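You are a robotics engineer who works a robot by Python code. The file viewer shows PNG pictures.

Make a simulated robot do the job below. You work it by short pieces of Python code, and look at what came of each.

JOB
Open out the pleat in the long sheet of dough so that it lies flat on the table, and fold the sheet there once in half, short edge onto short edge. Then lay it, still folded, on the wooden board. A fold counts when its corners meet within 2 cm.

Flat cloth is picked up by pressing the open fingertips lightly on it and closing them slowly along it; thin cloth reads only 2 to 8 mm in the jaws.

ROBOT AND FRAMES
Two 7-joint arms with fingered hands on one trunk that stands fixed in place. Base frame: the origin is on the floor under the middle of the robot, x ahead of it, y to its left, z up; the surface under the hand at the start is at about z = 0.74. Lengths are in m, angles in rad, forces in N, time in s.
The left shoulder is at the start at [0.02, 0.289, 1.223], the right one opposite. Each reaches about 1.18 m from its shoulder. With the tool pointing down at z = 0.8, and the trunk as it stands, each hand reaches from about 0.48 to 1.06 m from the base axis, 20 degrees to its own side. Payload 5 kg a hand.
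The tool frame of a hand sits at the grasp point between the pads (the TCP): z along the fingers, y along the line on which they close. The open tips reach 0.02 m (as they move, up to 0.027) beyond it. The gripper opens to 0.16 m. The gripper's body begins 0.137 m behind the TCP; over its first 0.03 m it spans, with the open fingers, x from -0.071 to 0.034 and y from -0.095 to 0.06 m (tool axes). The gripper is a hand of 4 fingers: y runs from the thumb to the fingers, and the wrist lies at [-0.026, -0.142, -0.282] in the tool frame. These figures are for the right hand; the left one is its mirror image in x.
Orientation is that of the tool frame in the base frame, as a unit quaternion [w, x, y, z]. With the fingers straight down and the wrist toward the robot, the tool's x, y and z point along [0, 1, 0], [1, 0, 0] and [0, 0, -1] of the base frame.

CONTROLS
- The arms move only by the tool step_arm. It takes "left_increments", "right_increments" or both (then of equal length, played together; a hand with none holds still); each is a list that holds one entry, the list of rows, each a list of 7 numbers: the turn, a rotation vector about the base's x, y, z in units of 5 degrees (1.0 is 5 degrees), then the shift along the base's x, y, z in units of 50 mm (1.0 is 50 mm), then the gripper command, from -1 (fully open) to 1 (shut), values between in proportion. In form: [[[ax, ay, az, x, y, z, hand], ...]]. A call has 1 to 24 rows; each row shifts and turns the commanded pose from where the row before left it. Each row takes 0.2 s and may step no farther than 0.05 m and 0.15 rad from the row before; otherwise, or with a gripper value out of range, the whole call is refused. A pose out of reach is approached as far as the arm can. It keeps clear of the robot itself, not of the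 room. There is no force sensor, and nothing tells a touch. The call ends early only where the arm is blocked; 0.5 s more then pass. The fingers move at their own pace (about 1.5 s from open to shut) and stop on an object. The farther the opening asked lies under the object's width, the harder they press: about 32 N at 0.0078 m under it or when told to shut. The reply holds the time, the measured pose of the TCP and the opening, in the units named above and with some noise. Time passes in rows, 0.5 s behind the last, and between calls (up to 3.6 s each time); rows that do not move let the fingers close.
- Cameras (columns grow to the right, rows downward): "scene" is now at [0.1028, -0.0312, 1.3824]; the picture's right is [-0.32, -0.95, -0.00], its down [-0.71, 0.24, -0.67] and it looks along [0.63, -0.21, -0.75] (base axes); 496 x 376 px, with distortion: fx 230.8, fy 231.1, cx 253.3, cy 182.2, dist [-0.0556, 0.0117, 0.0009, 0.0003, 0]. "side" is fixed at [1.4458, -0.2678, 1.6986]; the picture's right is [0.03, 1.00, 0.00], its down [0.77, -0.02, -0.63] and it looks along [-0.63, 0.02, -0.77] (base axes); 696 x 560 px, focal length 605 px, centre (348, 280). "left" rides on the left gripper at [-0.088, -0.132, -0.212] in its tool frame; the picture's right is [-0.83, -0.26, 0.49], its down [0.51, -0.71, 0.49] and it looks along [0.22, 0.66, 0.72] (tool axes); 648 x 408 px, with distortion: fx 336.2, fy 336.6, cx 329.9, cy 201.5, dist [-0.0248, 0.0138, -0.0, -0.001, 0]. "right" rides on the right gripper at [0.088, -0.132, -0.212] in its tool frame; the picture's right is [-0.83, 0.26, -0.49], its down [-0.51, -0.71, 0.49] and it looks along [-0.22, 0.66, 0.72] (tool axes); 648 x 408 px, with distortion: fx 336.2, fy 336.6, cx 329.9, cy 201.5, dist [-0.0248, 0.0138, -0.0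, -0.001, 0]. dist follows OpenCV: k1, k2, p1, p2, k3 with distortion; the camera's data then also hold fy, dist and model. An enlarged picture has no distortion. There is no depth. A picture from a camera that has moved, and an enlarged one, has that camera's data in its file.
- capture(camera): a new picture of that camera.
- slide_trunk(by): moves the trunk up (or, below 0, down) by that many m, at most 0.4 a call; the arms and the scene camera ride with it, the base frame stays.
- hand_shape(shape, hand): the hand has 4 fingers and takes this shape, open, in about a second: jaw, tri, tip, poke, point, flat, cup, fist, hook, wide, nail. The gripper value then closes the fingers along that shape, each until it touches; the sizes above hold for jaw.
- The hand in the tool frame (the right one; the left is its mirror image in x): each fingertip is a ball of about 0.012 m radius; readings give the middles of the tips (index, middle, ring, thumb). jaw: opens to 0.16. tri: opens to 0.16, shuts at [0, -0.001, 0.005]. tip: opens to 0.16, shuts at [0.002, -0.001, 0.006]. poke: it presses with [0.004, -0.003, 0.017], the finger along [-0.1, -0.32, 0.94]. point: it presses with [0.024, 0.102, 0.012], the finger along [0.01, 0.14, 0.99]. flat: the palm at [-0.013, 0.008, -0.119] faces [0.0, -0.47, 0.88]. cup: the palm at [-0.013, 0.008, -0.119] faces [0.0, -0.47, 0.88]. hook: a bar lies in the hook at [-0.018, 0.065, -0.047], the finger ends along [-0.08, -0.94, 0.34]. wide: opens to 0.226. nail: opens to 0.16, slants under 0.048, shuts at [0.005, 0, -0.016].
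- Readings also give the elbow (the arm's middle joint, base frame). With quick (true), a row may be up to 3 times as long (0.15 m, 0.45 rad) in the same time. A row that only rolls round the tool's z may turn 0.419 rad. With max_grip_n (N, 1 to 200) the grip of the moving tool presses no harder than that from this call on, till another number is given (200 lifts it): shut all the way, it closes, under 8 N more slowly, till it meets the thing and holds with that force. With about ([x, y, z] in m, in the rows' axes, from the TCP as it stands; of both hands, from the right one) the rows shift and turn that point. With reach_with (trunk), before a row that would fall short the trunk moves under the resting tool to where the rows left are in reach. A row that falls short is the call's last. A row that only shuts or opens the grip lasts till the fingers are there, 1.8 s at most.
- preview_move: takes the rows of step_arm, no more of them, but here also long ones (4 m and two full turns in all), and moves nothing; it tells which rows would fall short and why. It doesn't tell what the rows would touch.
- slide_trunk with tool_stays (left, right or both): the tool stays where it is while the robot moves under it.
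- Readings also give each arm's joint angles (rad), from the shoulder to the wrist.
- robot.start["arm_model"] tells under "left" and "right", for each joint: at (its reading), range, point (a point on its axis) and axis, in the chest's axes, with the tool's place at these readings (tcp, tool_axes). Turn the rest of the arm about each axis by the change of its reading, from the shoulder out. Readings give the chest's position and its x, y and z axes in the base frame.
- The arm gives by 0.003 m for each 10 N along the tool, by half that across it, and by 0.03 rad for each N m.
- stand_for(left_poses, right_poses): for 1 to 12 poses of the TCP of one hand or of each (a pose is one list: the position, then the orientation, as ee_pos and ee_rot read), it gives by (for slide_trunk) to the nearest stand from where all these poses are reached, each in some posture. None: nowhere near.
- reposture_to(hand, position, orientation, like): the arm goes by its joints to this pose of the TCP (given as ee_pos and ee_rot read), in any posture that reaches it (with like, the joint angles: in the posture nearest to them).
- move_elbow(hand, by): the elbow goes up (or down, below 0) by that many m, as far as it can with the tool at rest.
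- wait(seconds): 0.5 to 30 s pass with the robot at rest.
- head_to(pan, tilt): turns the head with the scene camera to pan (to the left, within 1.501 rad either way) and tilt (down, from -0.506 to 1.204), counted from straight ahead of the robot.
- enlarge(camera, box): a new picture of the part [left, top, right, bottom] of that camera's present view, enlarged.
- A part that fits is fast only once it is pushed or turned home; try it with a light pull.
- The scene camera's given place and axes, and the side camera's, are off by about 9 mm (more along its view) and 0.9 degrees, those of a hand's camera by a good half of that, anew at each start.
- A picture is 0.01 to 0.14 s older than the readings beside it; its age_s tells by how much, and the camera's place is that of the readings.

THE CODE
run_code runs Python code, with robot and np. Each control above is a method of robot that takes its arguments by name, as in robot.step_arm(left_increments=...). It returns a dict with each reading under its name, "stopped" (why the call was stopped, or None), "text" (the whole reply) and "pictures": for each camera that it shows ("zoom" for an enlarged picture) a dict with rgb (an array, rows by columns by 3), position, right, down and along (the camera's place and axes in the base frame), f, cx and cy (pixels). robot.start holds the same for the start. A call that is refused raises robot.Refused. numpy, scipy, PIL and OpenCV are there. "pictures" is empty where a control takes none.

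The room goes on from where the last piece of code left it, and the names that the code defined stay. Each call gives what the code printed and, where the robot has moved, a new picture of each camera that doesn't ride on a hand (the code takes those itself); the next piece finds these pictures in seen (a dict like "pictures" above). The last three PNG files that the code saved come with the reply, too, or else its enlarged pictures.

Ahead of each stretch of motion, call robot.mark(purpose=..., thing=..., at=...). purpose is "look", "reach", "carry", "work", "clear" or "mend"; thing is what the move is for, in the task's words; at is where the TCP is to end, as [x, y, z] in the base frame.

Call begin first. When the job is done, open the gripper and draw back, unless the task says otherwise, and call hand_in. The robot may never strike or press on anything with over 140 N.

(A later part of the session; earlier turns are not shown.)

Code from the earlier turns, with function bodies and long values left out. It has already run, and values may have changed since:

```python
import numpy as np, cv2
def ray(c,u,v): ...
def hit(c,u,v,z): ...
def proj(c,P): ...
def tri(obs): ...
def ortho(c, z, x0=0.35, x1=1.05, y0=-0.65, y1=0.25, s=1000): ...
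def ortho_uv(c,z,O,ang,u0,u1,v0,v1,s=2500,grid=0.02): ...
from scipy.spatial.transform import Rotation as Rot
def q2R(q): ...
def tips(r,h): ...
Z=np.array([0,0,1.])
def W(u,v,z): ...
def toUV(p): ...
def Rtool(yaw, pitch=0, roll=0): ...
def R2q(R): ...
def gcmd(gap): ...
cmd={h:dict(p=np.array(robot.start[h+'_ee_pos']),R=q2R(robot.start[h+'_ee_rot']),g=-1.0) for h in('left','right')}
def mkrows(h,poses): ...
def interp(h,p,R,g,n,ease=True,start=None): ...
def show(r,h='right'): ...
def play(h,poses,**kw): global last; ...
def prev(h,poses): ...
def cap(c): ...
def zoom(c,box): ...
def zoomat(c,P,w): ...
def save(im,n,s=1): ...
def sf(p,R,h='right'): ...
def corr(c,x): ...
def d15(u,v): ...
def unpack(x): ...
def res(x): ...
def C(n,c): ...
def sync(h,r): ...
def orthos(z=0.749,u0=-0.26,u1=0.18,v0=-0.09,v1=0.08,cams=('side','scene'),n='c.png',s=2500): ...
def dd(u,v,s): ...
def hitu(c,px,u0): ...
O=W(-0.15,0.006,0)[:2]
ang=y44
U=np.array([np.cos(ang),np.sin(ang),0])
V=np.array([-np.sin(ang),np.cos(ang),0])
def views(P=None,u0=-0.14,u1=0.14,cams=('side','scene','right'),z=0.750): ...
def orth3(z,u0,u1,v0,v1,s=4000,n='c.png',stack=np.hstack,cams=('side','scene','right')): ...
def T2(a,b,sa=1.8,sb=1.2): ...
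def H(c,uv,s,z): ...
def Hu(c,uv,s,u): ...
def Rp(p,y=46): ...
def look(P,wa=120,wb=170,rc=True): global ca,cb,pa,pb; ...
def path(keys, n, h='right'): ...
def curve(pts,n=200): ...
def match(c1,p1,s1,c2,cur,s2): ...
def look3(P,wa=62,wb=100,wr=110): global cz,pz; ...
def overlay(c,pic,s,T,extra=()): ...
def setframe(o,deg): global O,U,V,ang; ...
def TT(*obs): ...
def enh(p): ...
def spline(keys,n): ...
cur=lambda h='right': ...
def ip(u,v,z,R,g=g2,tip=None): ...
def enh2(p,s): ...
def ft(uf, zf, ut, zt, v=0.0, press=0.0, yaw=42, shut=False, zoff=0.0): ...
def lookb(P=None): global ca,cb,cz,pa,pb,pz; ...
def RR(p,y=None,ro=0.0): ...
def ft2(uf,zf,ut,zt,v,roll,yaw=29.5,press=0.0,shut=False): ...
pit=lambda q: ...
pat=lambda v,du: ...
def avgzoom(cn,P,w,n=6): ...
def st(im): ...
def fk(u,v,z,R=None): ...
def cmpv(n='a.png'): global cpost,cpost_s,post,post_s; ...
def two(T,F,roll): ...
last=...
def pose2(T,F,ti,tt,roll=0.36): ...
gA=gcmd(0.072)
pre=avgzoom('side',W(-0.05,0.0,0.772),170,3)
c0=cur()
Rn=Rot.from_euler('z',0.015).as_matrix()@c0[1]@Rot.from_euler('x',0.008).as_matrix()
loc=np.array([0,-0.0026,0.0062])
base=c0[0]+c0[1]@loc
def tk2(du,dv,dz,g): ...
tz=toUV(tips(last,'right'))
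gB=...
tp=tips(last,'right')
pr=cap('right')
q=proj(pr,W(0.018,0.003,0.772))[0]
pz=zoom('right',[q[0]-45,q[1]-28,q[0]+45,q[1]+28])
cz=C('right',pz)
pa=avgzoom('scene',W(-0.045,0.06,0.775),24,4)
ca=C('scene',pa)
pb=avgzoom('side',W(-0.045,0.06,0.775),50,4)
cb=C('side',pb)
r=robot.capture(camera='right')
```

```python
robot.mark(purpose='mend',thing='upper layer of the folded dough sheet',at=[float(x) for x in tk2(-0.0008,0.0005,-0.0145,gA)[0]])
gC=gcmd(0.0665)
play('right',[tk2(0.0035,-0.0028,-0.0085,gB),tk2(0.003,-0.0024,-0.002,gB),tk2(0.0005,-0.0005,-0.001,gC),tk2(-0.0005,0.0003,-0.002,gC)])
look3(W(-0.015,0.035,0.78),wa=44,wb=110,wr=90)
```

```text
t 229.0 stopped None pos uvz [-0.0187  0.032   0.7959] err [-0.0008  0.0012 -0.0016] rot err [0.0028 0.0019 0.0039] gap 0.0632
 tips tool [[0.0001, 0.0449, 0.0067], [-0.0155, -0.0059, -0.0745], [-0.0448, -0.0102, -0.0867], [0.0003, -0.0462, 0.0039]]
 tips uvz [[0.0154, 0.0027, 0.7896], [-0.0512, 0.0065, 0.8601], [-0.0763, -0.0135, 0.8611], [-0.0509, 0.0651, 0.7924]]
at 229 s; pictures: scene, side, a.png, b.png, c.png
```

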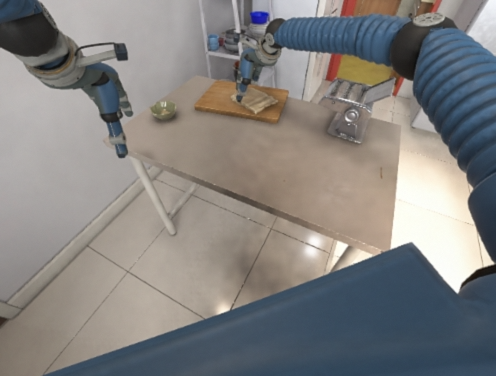

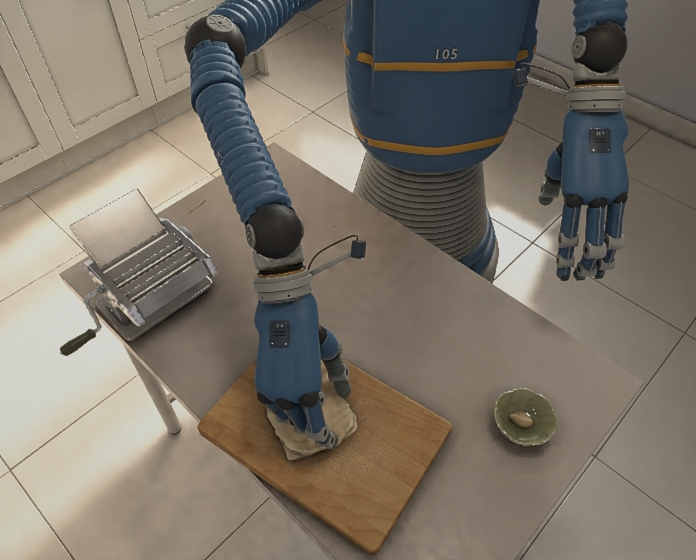

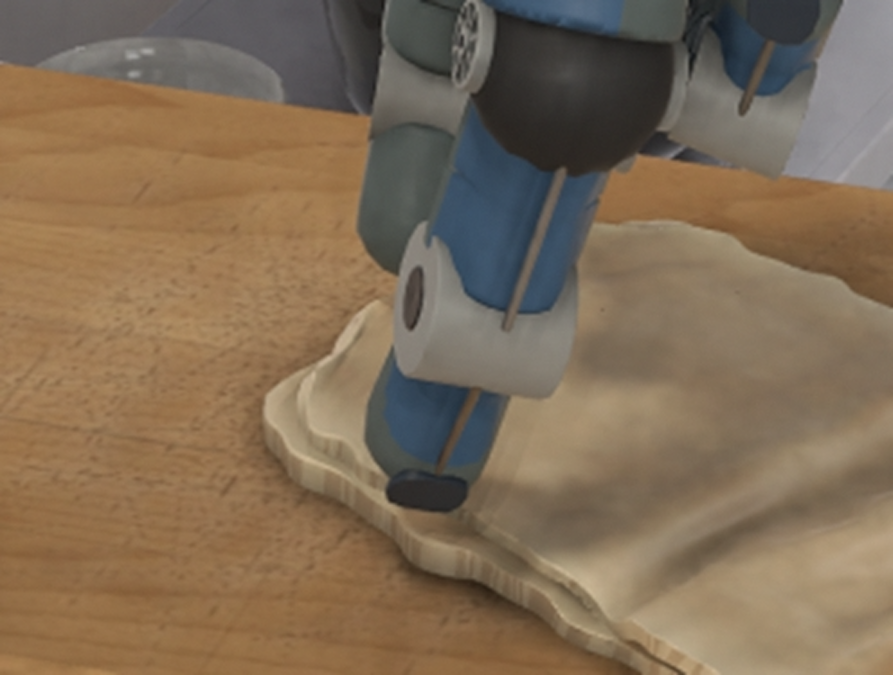

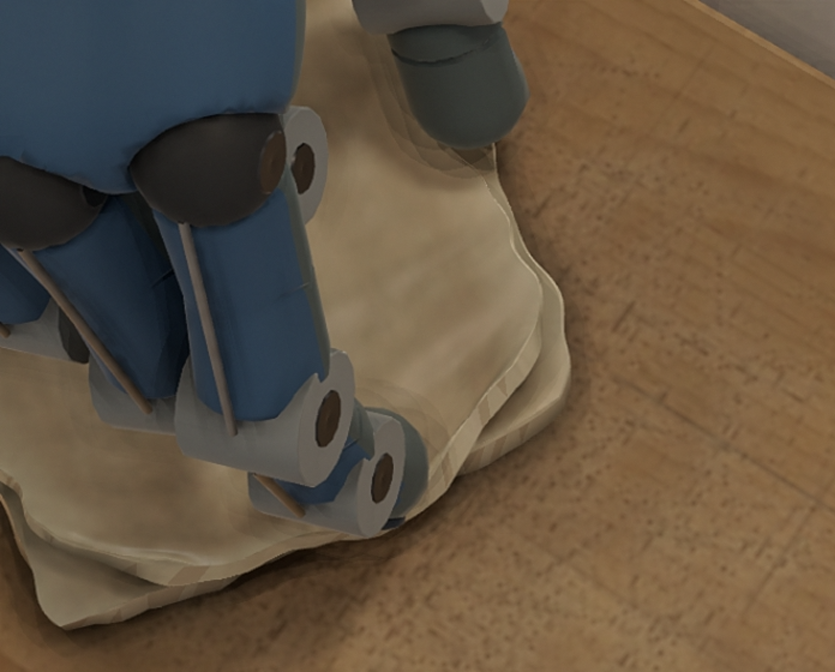

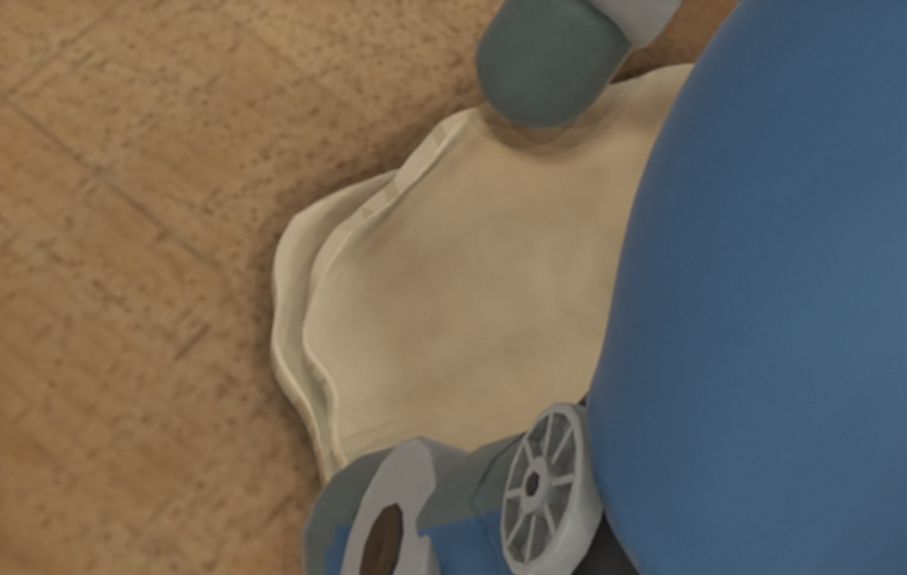

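```python
Rn=Rn@Rot.from_euler('x',-0.014).as_matrix()
robot.mark(purpose='work',thing='upper layer of the folded dough sheet',at=[float(x) for x in tk2(0.0003,0.003,-0.0148,gA)[0]])
play('right',[tk2(0.0003,0.003,-0.005,gC),tk2(0.0003,0.003,-0.009,gC),tk2(0.0003,0.003,-0.0125,gC),tk2(0.0003,0.003,-0.0148,gC)])
look3(W(-0.015,0.035,0.78),wa=44,wb=110,wr=90)
pre=avgzoom('side',W(-0.05,0.0,0.772),170,3);cpre=C('side',pre);pre_s=avgzoom('scene',W(-0.07,0.0,0.772),64,3)
```

```text
t 230.2 stopped None pos uvz [-0.0171  0.0363  0.7858] err [-0.0008  0.003   0.0011] rot err [ 0.0011 -0.0022  0.0085] gap 0.0635
 tips tool [[0.0001, 0.0449, 0.0067], [-0.0155, -0.0059, -0.0745], [-0.0448, -0.0102, -0.0867], [0.0004, -0.0471, 0.0038]]
 tips uvz [[0.0171, 0.0069, 0.7803], [-0.0504, 0.0116, 0.8499], [-0.0754, -0.0083, 0.8509], [-0.0498, 0.0701, 0.7816]]
at 230 s; pictures: scene, side, a.png, b.png, c.png
```

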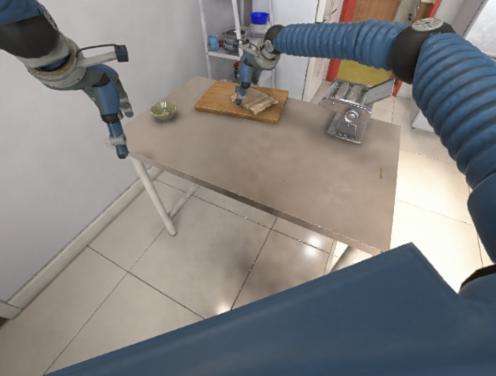

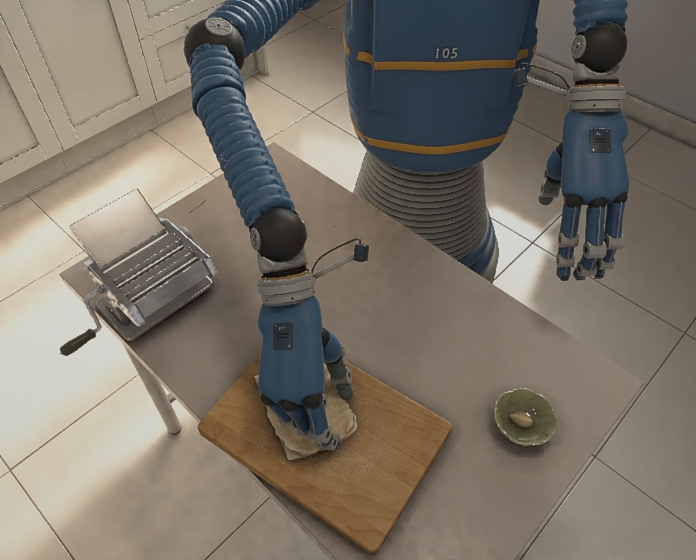

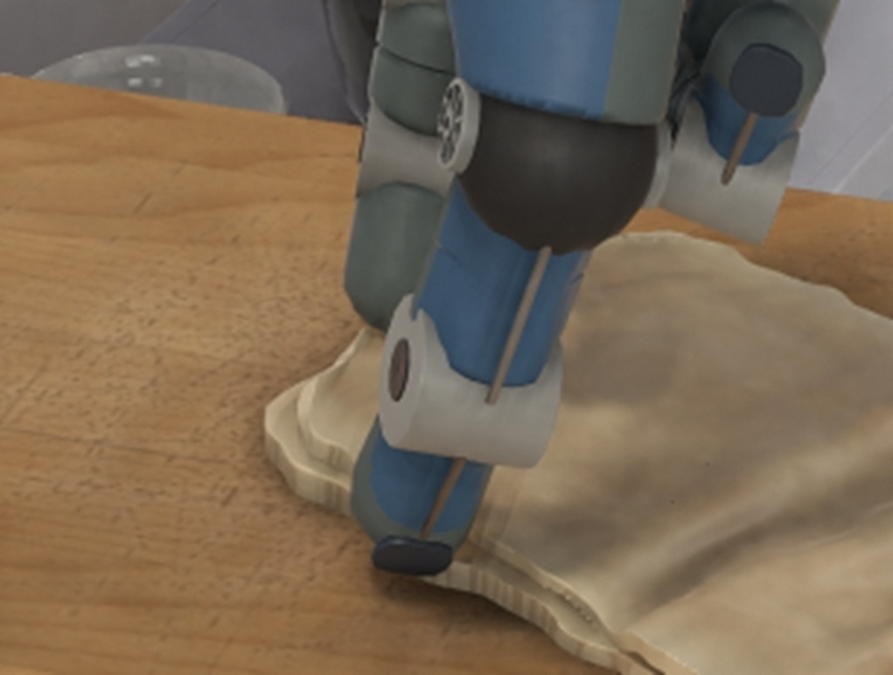

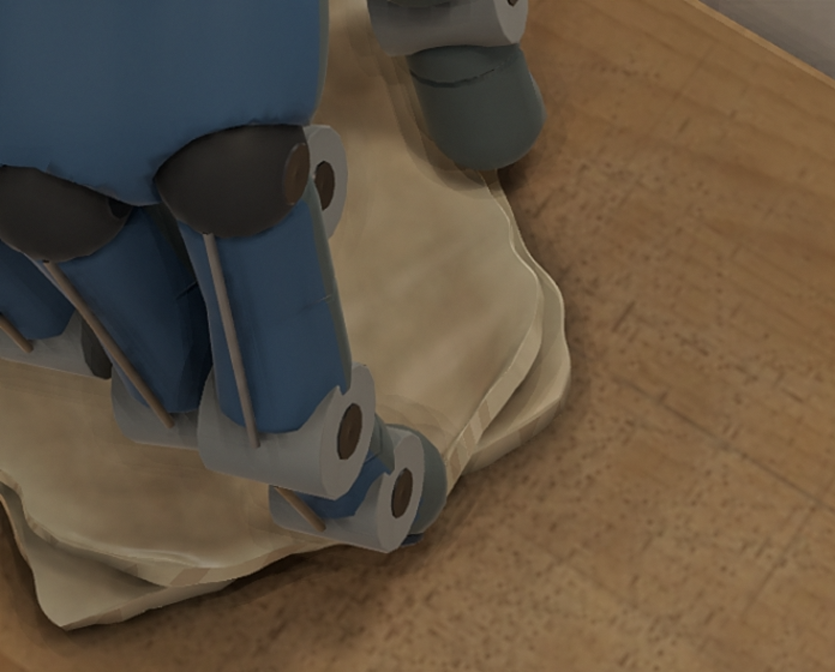

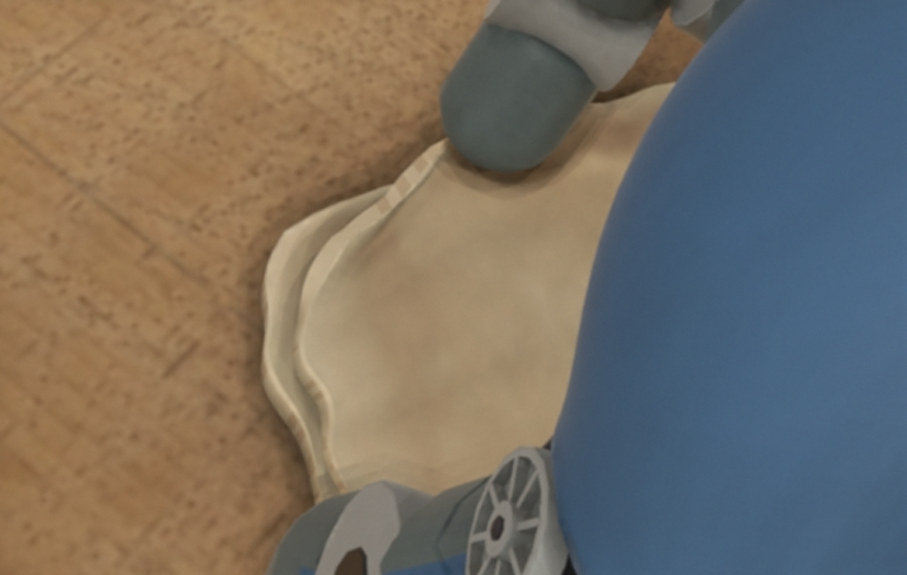

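```python
gD=gcmd(0.0715)
play('right',[tk2(0.0003,0.003,-0.0150,gD)])
cmpv()
pr=cap('right');q=proj(pr,W(-0.015,0.035,0.78))[0];pz=zoom('right',[q[0]-90,q[1]-57,q[0]+90,q[1]+57]);cz=C('right',pz);save(pz,'c.png',1.4)
```

```text
t 231.3 stopped None pos uvz [-0.017   0.0349  0.7845] err [-0.0001  0.0018  0.    ] rot err [ 0.003  -0.0008  0.0073] gap 0.0728
 tips tool [[0.0005, 0.0498, 0.0061], [-0.0155, -0.0059, -0.0745], [-0.0448, -0.0102, -0.0867], [-0.0003, -0.0501, 0.0055]]
 tips uvz [[0.0207, 0.0022, 0.7797], [-0.0504, 0.0101, 0.8485], [-0.0754, -0.0098, 0.8495], [-0.0519, 0.0708, 0.7785]]
at 231 s; pictures: scene, side, a.png, b.png, c.png
```

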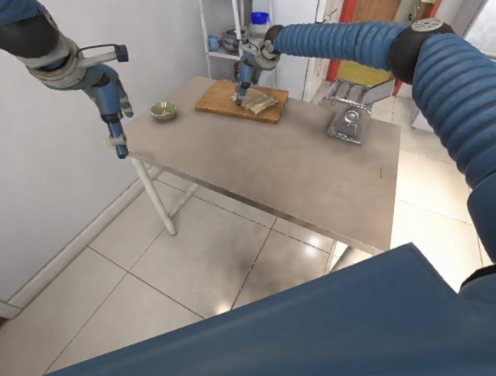

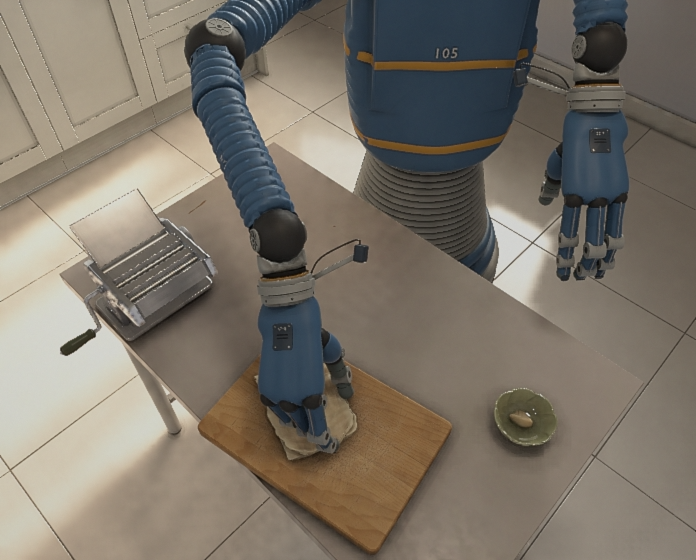

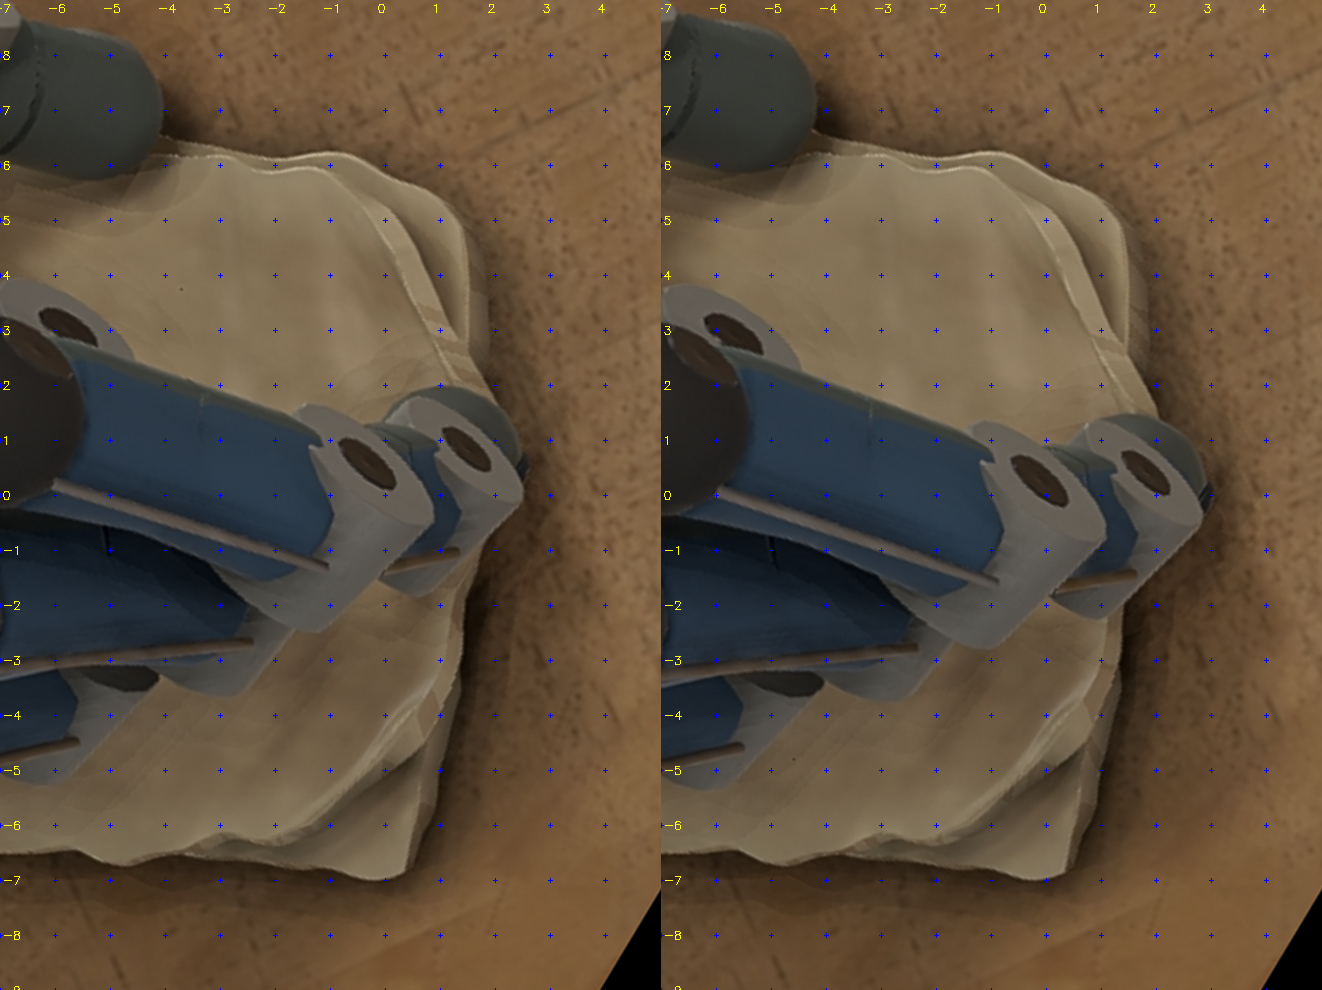

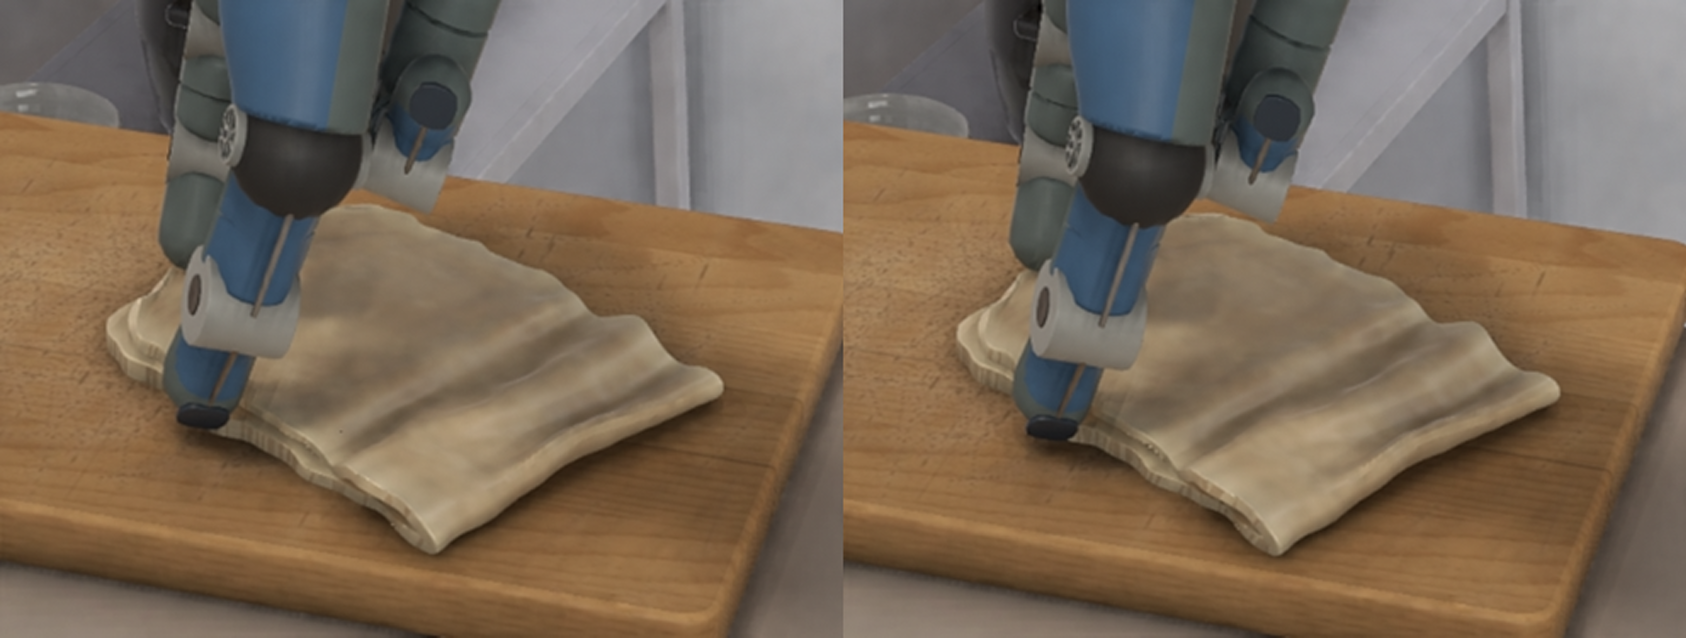

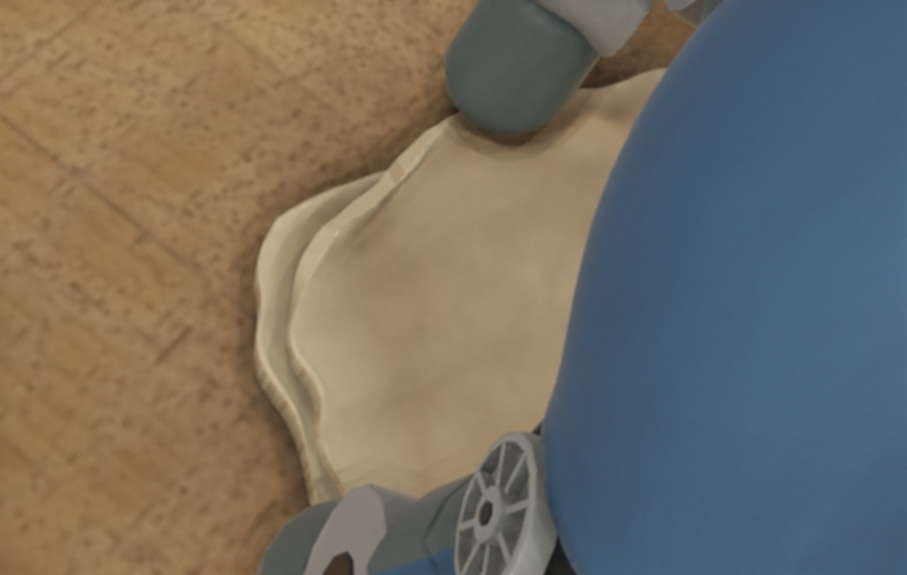

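```python
gE=gcmd(0.078)
play('right',[tk2(0.0006,0.002,-0.017,gD),tk2(0.0008,0.0015,-0.019,gD),tk2(0.0008,0.0015,-0.019,gD),tk2(0.0022,0.0002,-0.019,gE)])
cmpv()
pr=cap('right');q=proj(pr,W(-0.015,0.035,0.78))[0];pz=zoom('right',[q[0]-90,q[1]-57,q[0]+90,q[1]+57]);cz=C('right',pz);save(pz,'c.png',1.4)
```

```text
t 232.7 stopped None pos uvz [-0.0145  0.0327  0.7846] err [0.0002 0.0026 0.0041] rot err [0.0052 0.006  0.0085] gap 0.0775
 tips tool [[-0.0001, 0.051, 0.0056], [-0.0155, -0.0059, -0.0745], [-0.0448, -0.0102, -0.0867], [0.0017, -0.0529, 0.0051]]
 tips uvz [[0.0236, -0.0013, 0.7797], [-0.0475, 0.0075, 0.8487], [-0.0725, -0.0124, 0.8496], [-0.0503, 0.0717, 0.78]]
at 233 s; pictures: scene, side, a.png, b.png, c.png
```

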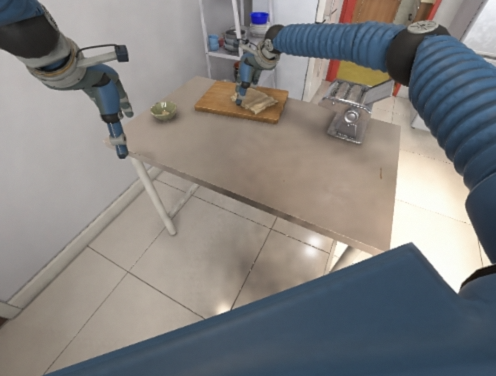

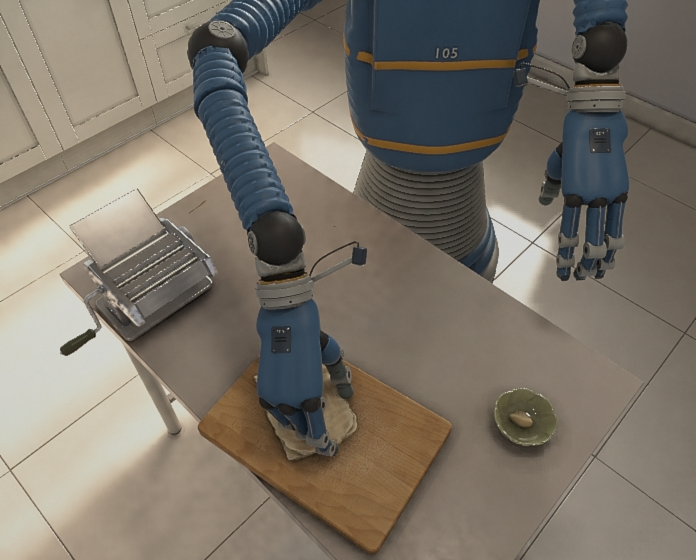

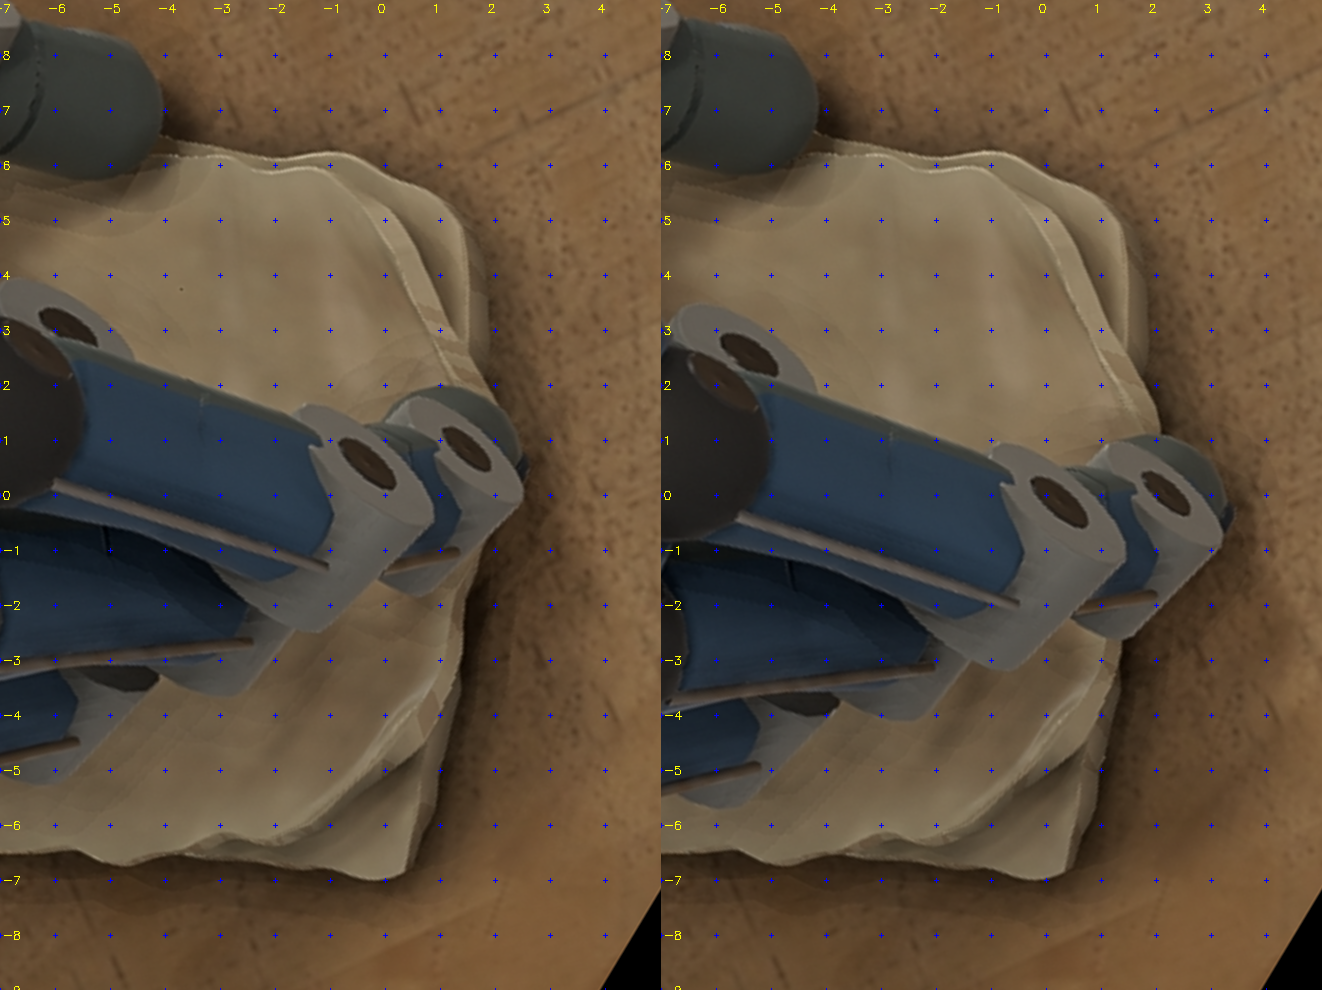

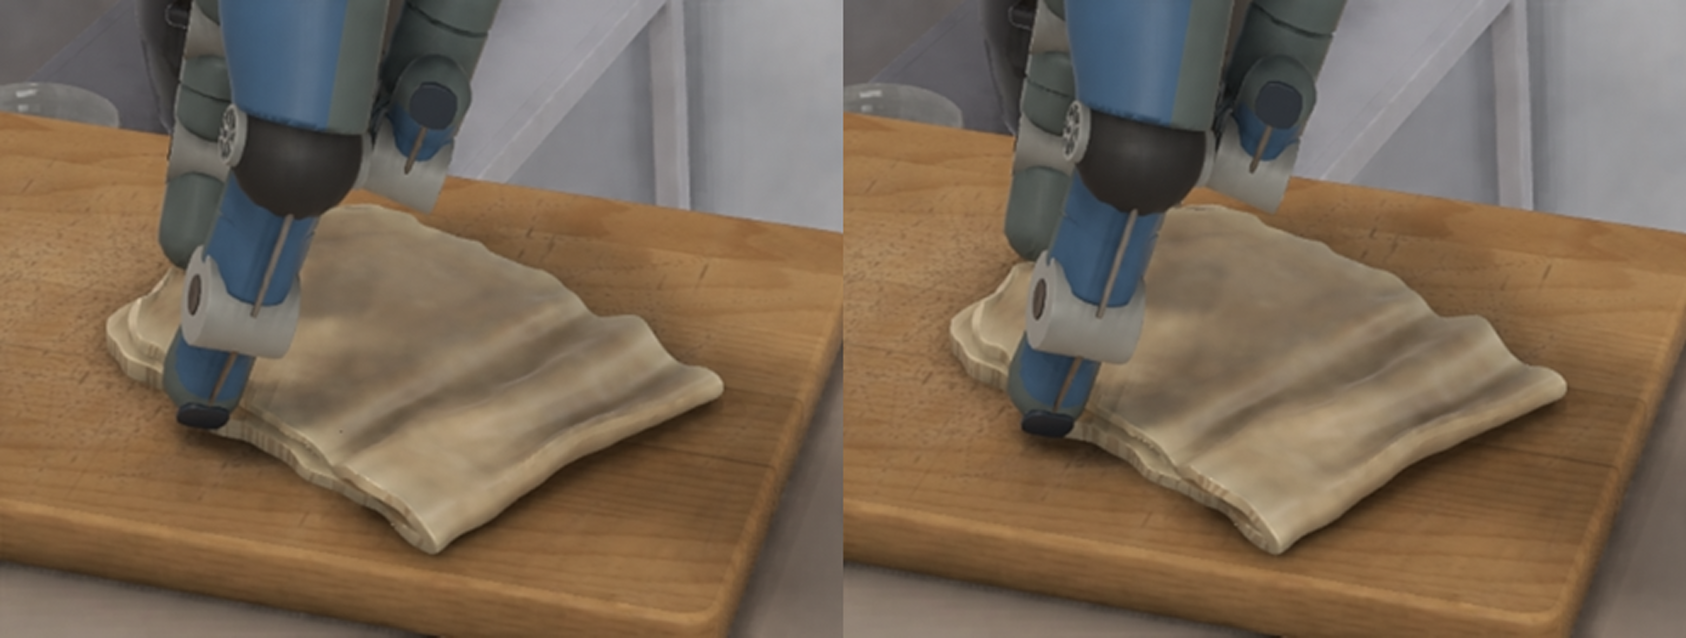

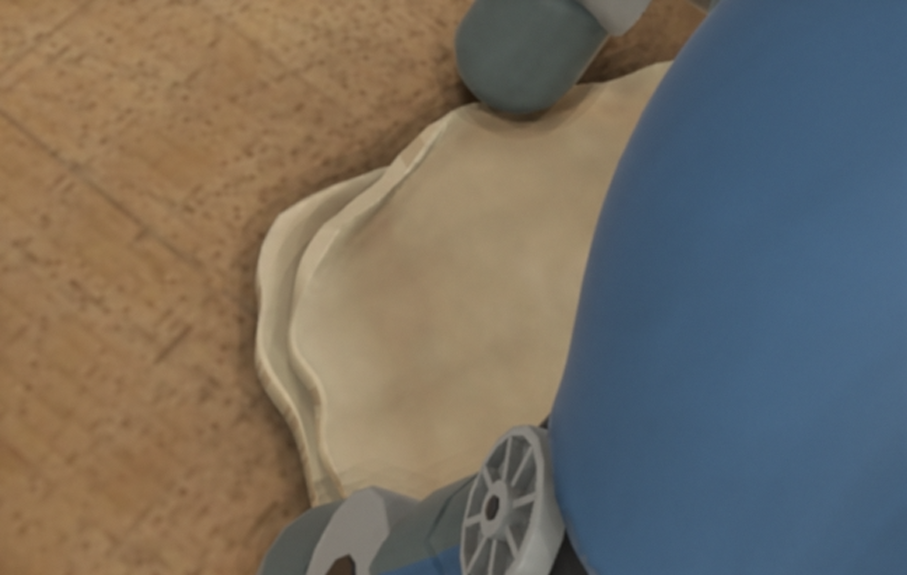

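```python
c0=cur()
Rh=Rtool(np.radians(0),0.2,0.15);ph_=W(-0.045,0.02,0.85)
robot.mark(purpose='clear',thing='folded dough sheet',at=[float(x) for x in ph_])
P=[(c0[0]+Z*0.007,c0[1],gE),(c0[0]+Z*0.018,c0[1],gE)]
P+=spline([P[-1],(c0[0]+Z*0.042-0.008*U,Rtool(np.radians(-9),0.09,0.28),gE),(ph_,Rh,gE)],5)
play('right',P)
p1=avgzoom('side',W(-0.005,-0.045,0.772),56,4);c1=C('side',p1);save(st(p1['rgb']),'b.png',1.4)
p3=avgzoom('scene',W(-0.005,-0.02,0.775),34,4);c3=C('scene',p3);save(st(p3['rgb']),'a.png',2.0)
pr=cap('right');q=proj(pr,W(0,-0.02,0.775))[0];pz=zoom('right',[q[0]-110,q[1]-69,q[0]+110,q[1]+69]);cz=C('right',pz);save(pz,'c.png',1.4)
```

```text
t 234.7 stopped None pos uvz [-0.0438  0.0237  0.8484] err [-0.0008  0.0038 -0.0016] rot err [-0.0054 -0.0022  0.0056] gap 0.0786
 tips tool [[-0.0001, 0.051, 0.0056], [-0.0155, -0.0059, -0.0745], [-0.0448, -0.0102, -0.0867], [-0.0001, -0.054, 0.0044]]
 tips uvz [[0.0012, -0.0005, 0.8532], [-0.0741, 0.0108, 0.9173], [-0.0941, -0.0133, 0.9241], [-0.089, 0.0495, 0.8333]]
at 235 s; pictures: scene, side, b.png, a.png, c.png
```

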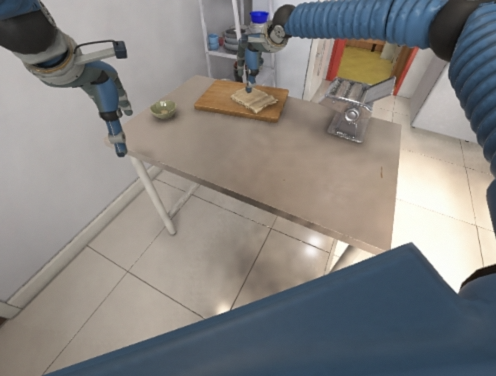

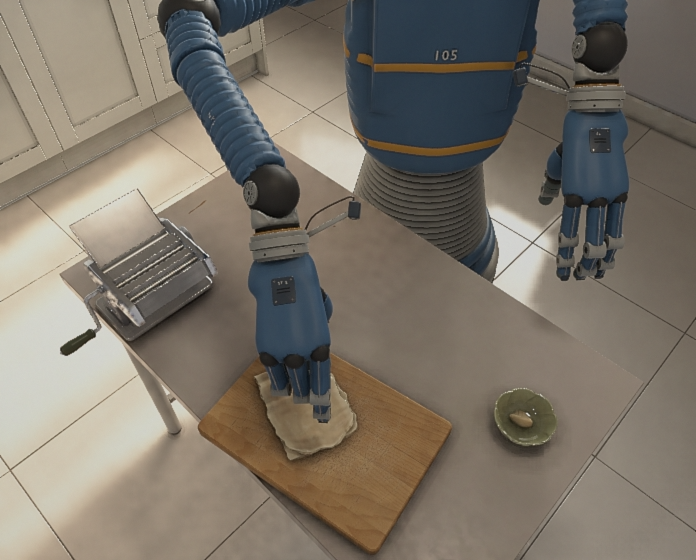

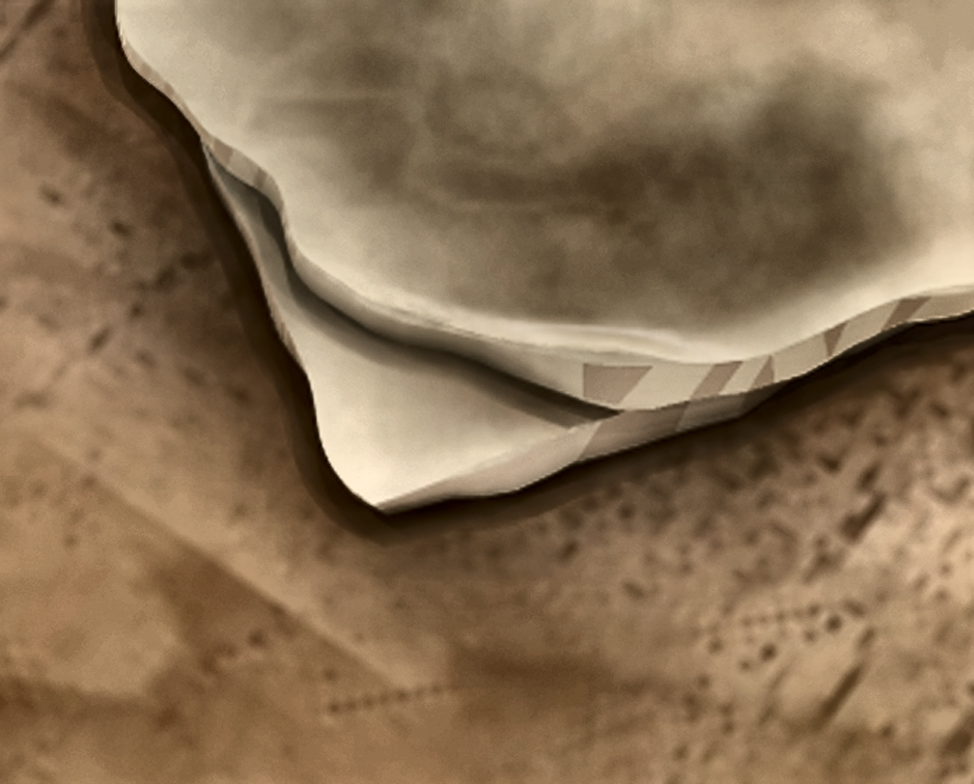

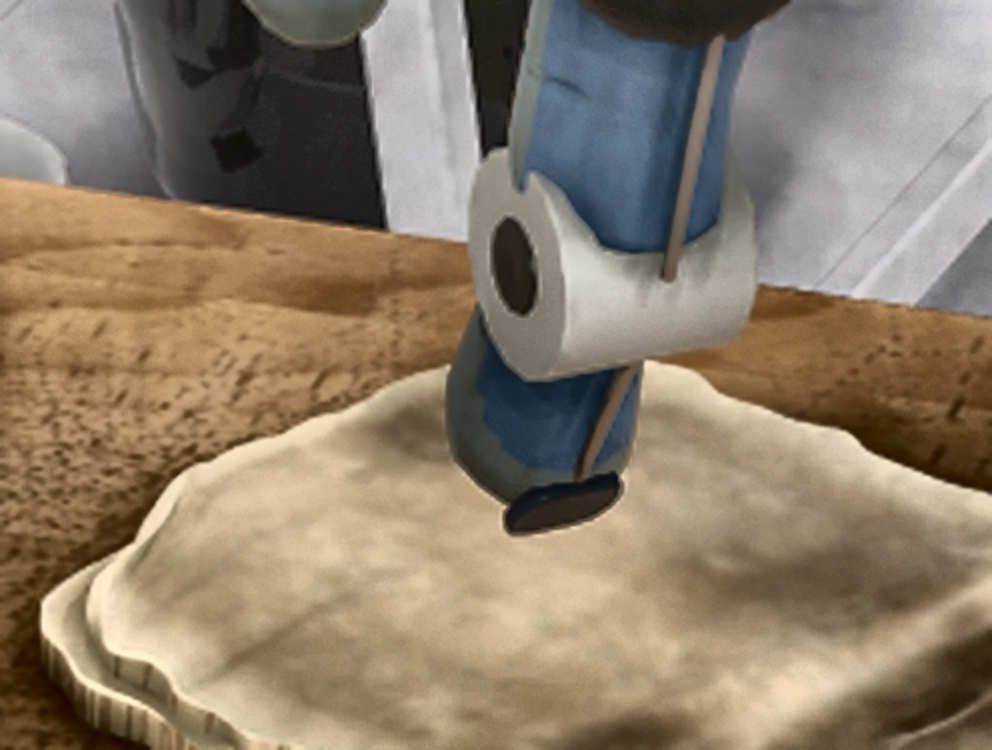

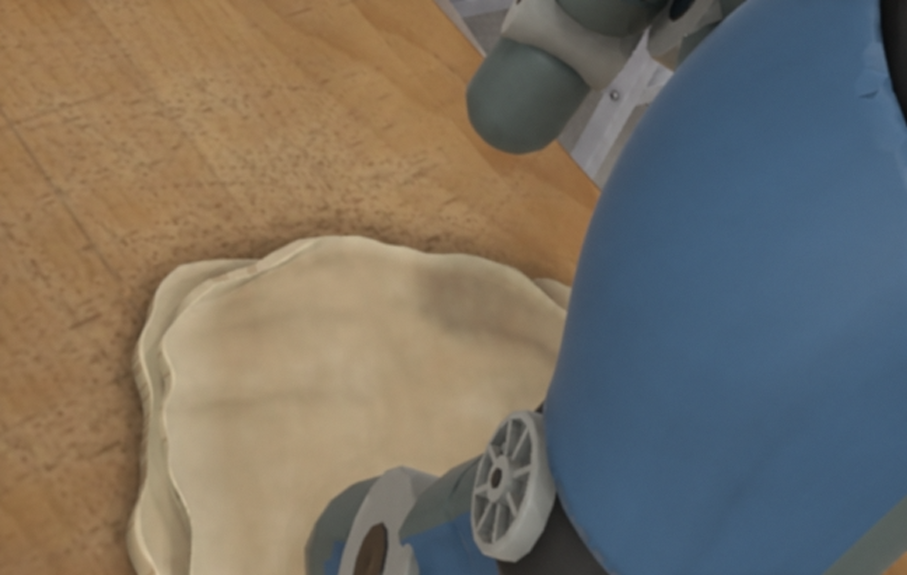

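```python
L0=H(c1,(383,506),1.4,0.768);print('lower',L0)
for px,z in [((300,265),0.772),((345,298),0.772),((400,323),0.773),((450,340),0.7735),((500,360),0.7745),((560,378),0.776),((620,388),0.777)]:
    p=H(c1,px,1.4,z);d=p-L0;print(px,p,np.round(d*1000,1),'2D %.1f 3D %.1f'%(np.hypot(d[0],d[1])*1000,np.linalg.norm(d)*1000))
post=avgzoom('side',W(-0.03,0.0,0.772),130,3);cpost=C('side',post)
A=ortho_uv(cz,0.772,O,ang,-0.05,0.04,-0.08,0.08,s=6500,grid=0.01);B=ortho_uv(cpost,0.772,O,ang,-0.05,0.04,-0.08,0.08,s=6500,grid=0.01)
save(np.hstack([A,B]),'a.png');save(post,'b.png',1.4)
```

```text
lower [ 0.0027 -0.0662  0.768 ]
(300, 265) [-0.0205 -0.0625  0.772 ] [-23.2   3.7   4. ] 2D 23.5 3D 23.8
(345, 298) [-0.0154 -0.0604  0.772 ] [-18.1   5.8   4. ] 2D 19.0 3D 19.4
(400, 323) [-0.0102 -0.0573  0.773 ] [-12.9   8.9   5. ] 2D 15.7 3D 16.5
(450, 340) [-0.0061 -0.0542  0.7735] [-8.8 12.   5.5] 2D 14.9 3D 15.9
(500, 360) [-0.0016 -0.0512  0.7745] [-4.3 15.   6.5] 2D 15.6 3D 16.9
(560, 378) [ 0.0035 -0.0475  0.776 ] [ 0.8 18.7  8. ] 2D 18.7 3D 20.4
(620, 388) [ 0.0076 -0.0434  0.777 ] [ 4.9 22.8  9. ] 2D 23.3 3D 25.0
at 235 s; pictures: a.png, b.png
```

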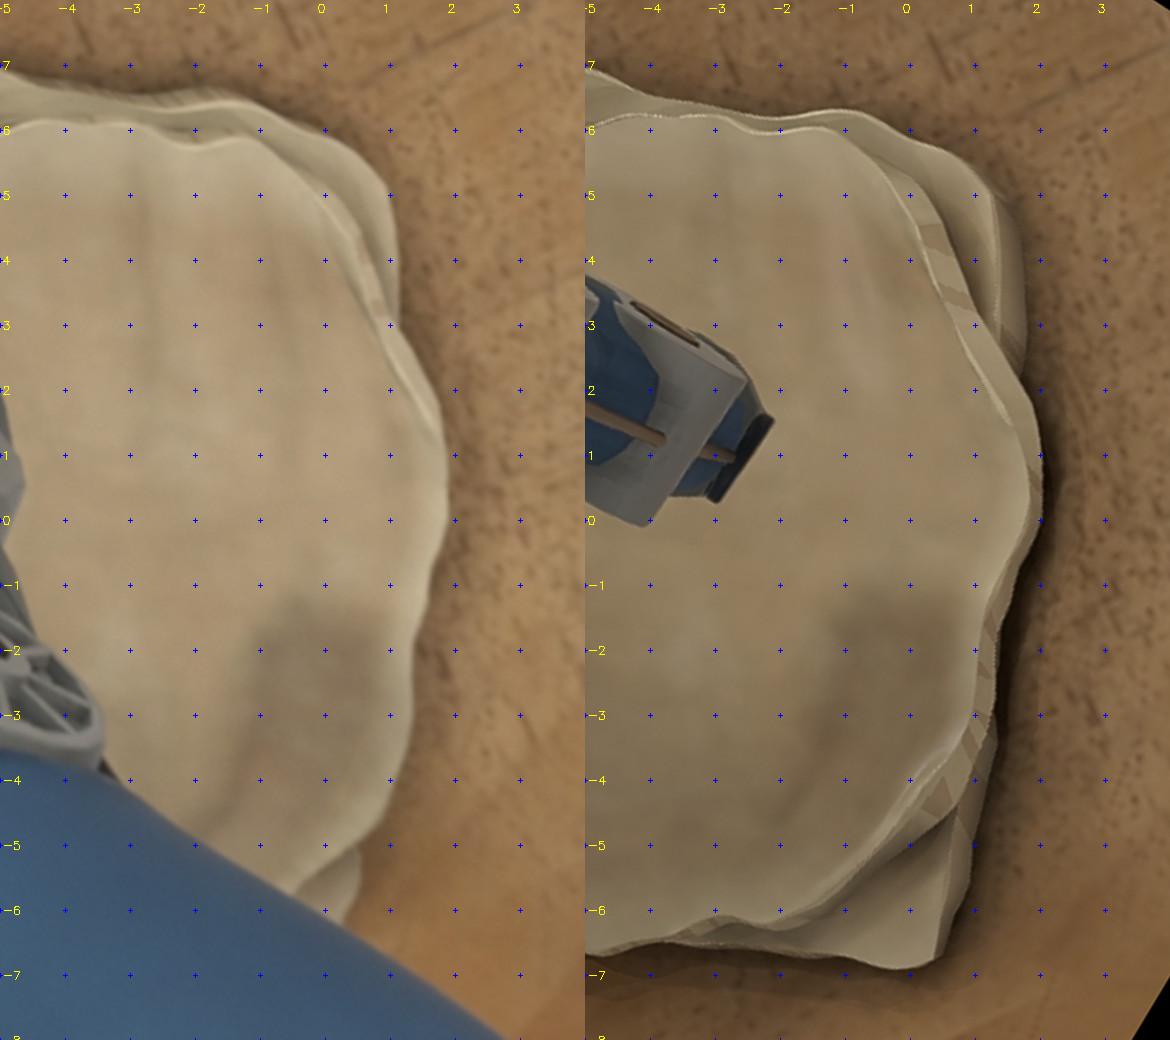

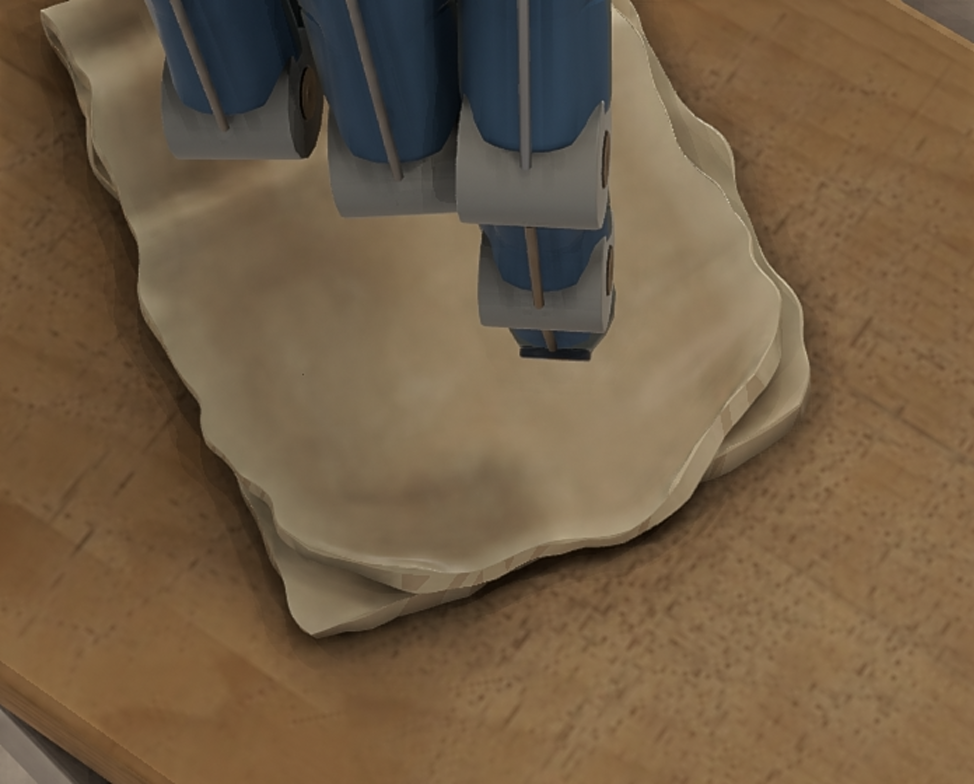

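```python
Rk=Rtool(np.radians(8),0.44,0.0);PKs=np.array([0.005,0.0014,0.0046]);B3=np.array([-0.0005,0.003,-0.003])
fp=lambda u,v,z,R=Rk:(W(u,v,z)-B3-R@PKs,R,-1.0)
robot.mark(purpose='reach',thing='curled corner of the folded dough sheet',at=[float(x) for x in fp(-0.009,-0.037,0.79)[0]])
c0=cur()
PA=spline([(c0[0],c0[1],-1.0),fp(-0.022,-0.02,0.818,Rtool(np.radians(6),0.38,0.04)),fp(-0.011,-0.036,0.791)],7)
PB=[fp(*k) for k in [(-0.007,-0.040,0.786),(-0.003,-0.044,0.7838),(0.0,-0.0465,0.7825),(0.0005,-0.047,0.7795),(0.0005,-0.047,0.7785)]]
t=prev('right',PA+PB)
if 'every row is in reach' in t['text']:
    r=robot.hand_shape(shape='poke',hand='right');cmd['right']['g']=-1.0
    play('right',PA)
    look3(W(-0.005,-0.04,0.78),wa=44,wb=90,wr=90)
```

```text
every row is in reach
right fingertips at the last pose, as now bent (base frame): [[1.094, -0.333, 0.799], [1.011, -0.361, 0.847], [1.005, -0.391, 0.857], [0.999, -0.347, 0.756]]
t 238.4 stopped None pos uvz [-0.0177 -0.0406  0.7954] err [-0.0016  0.001  -0.0022] rot err [-0.0029 -0.0003  0.0033] gap 0.0
 tips tool [[0.0047, 0.0007, 0.0047], [-0.0159, -0.0059, -0.0733], [-0.0443, -0.0108, -0.0871], [0.0101, -0.0055, -0.0652]]
 tips uvz [[-0.0136, -0.0372, 0.7914], [-0.0575, -0.042, 0.8593], [-0.0774, -0.0647, 0.8697], [-0.0445, -0.0192, 0.852]]
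at 238 s; pictures: scene, side, a.png, b.png, c.png
```

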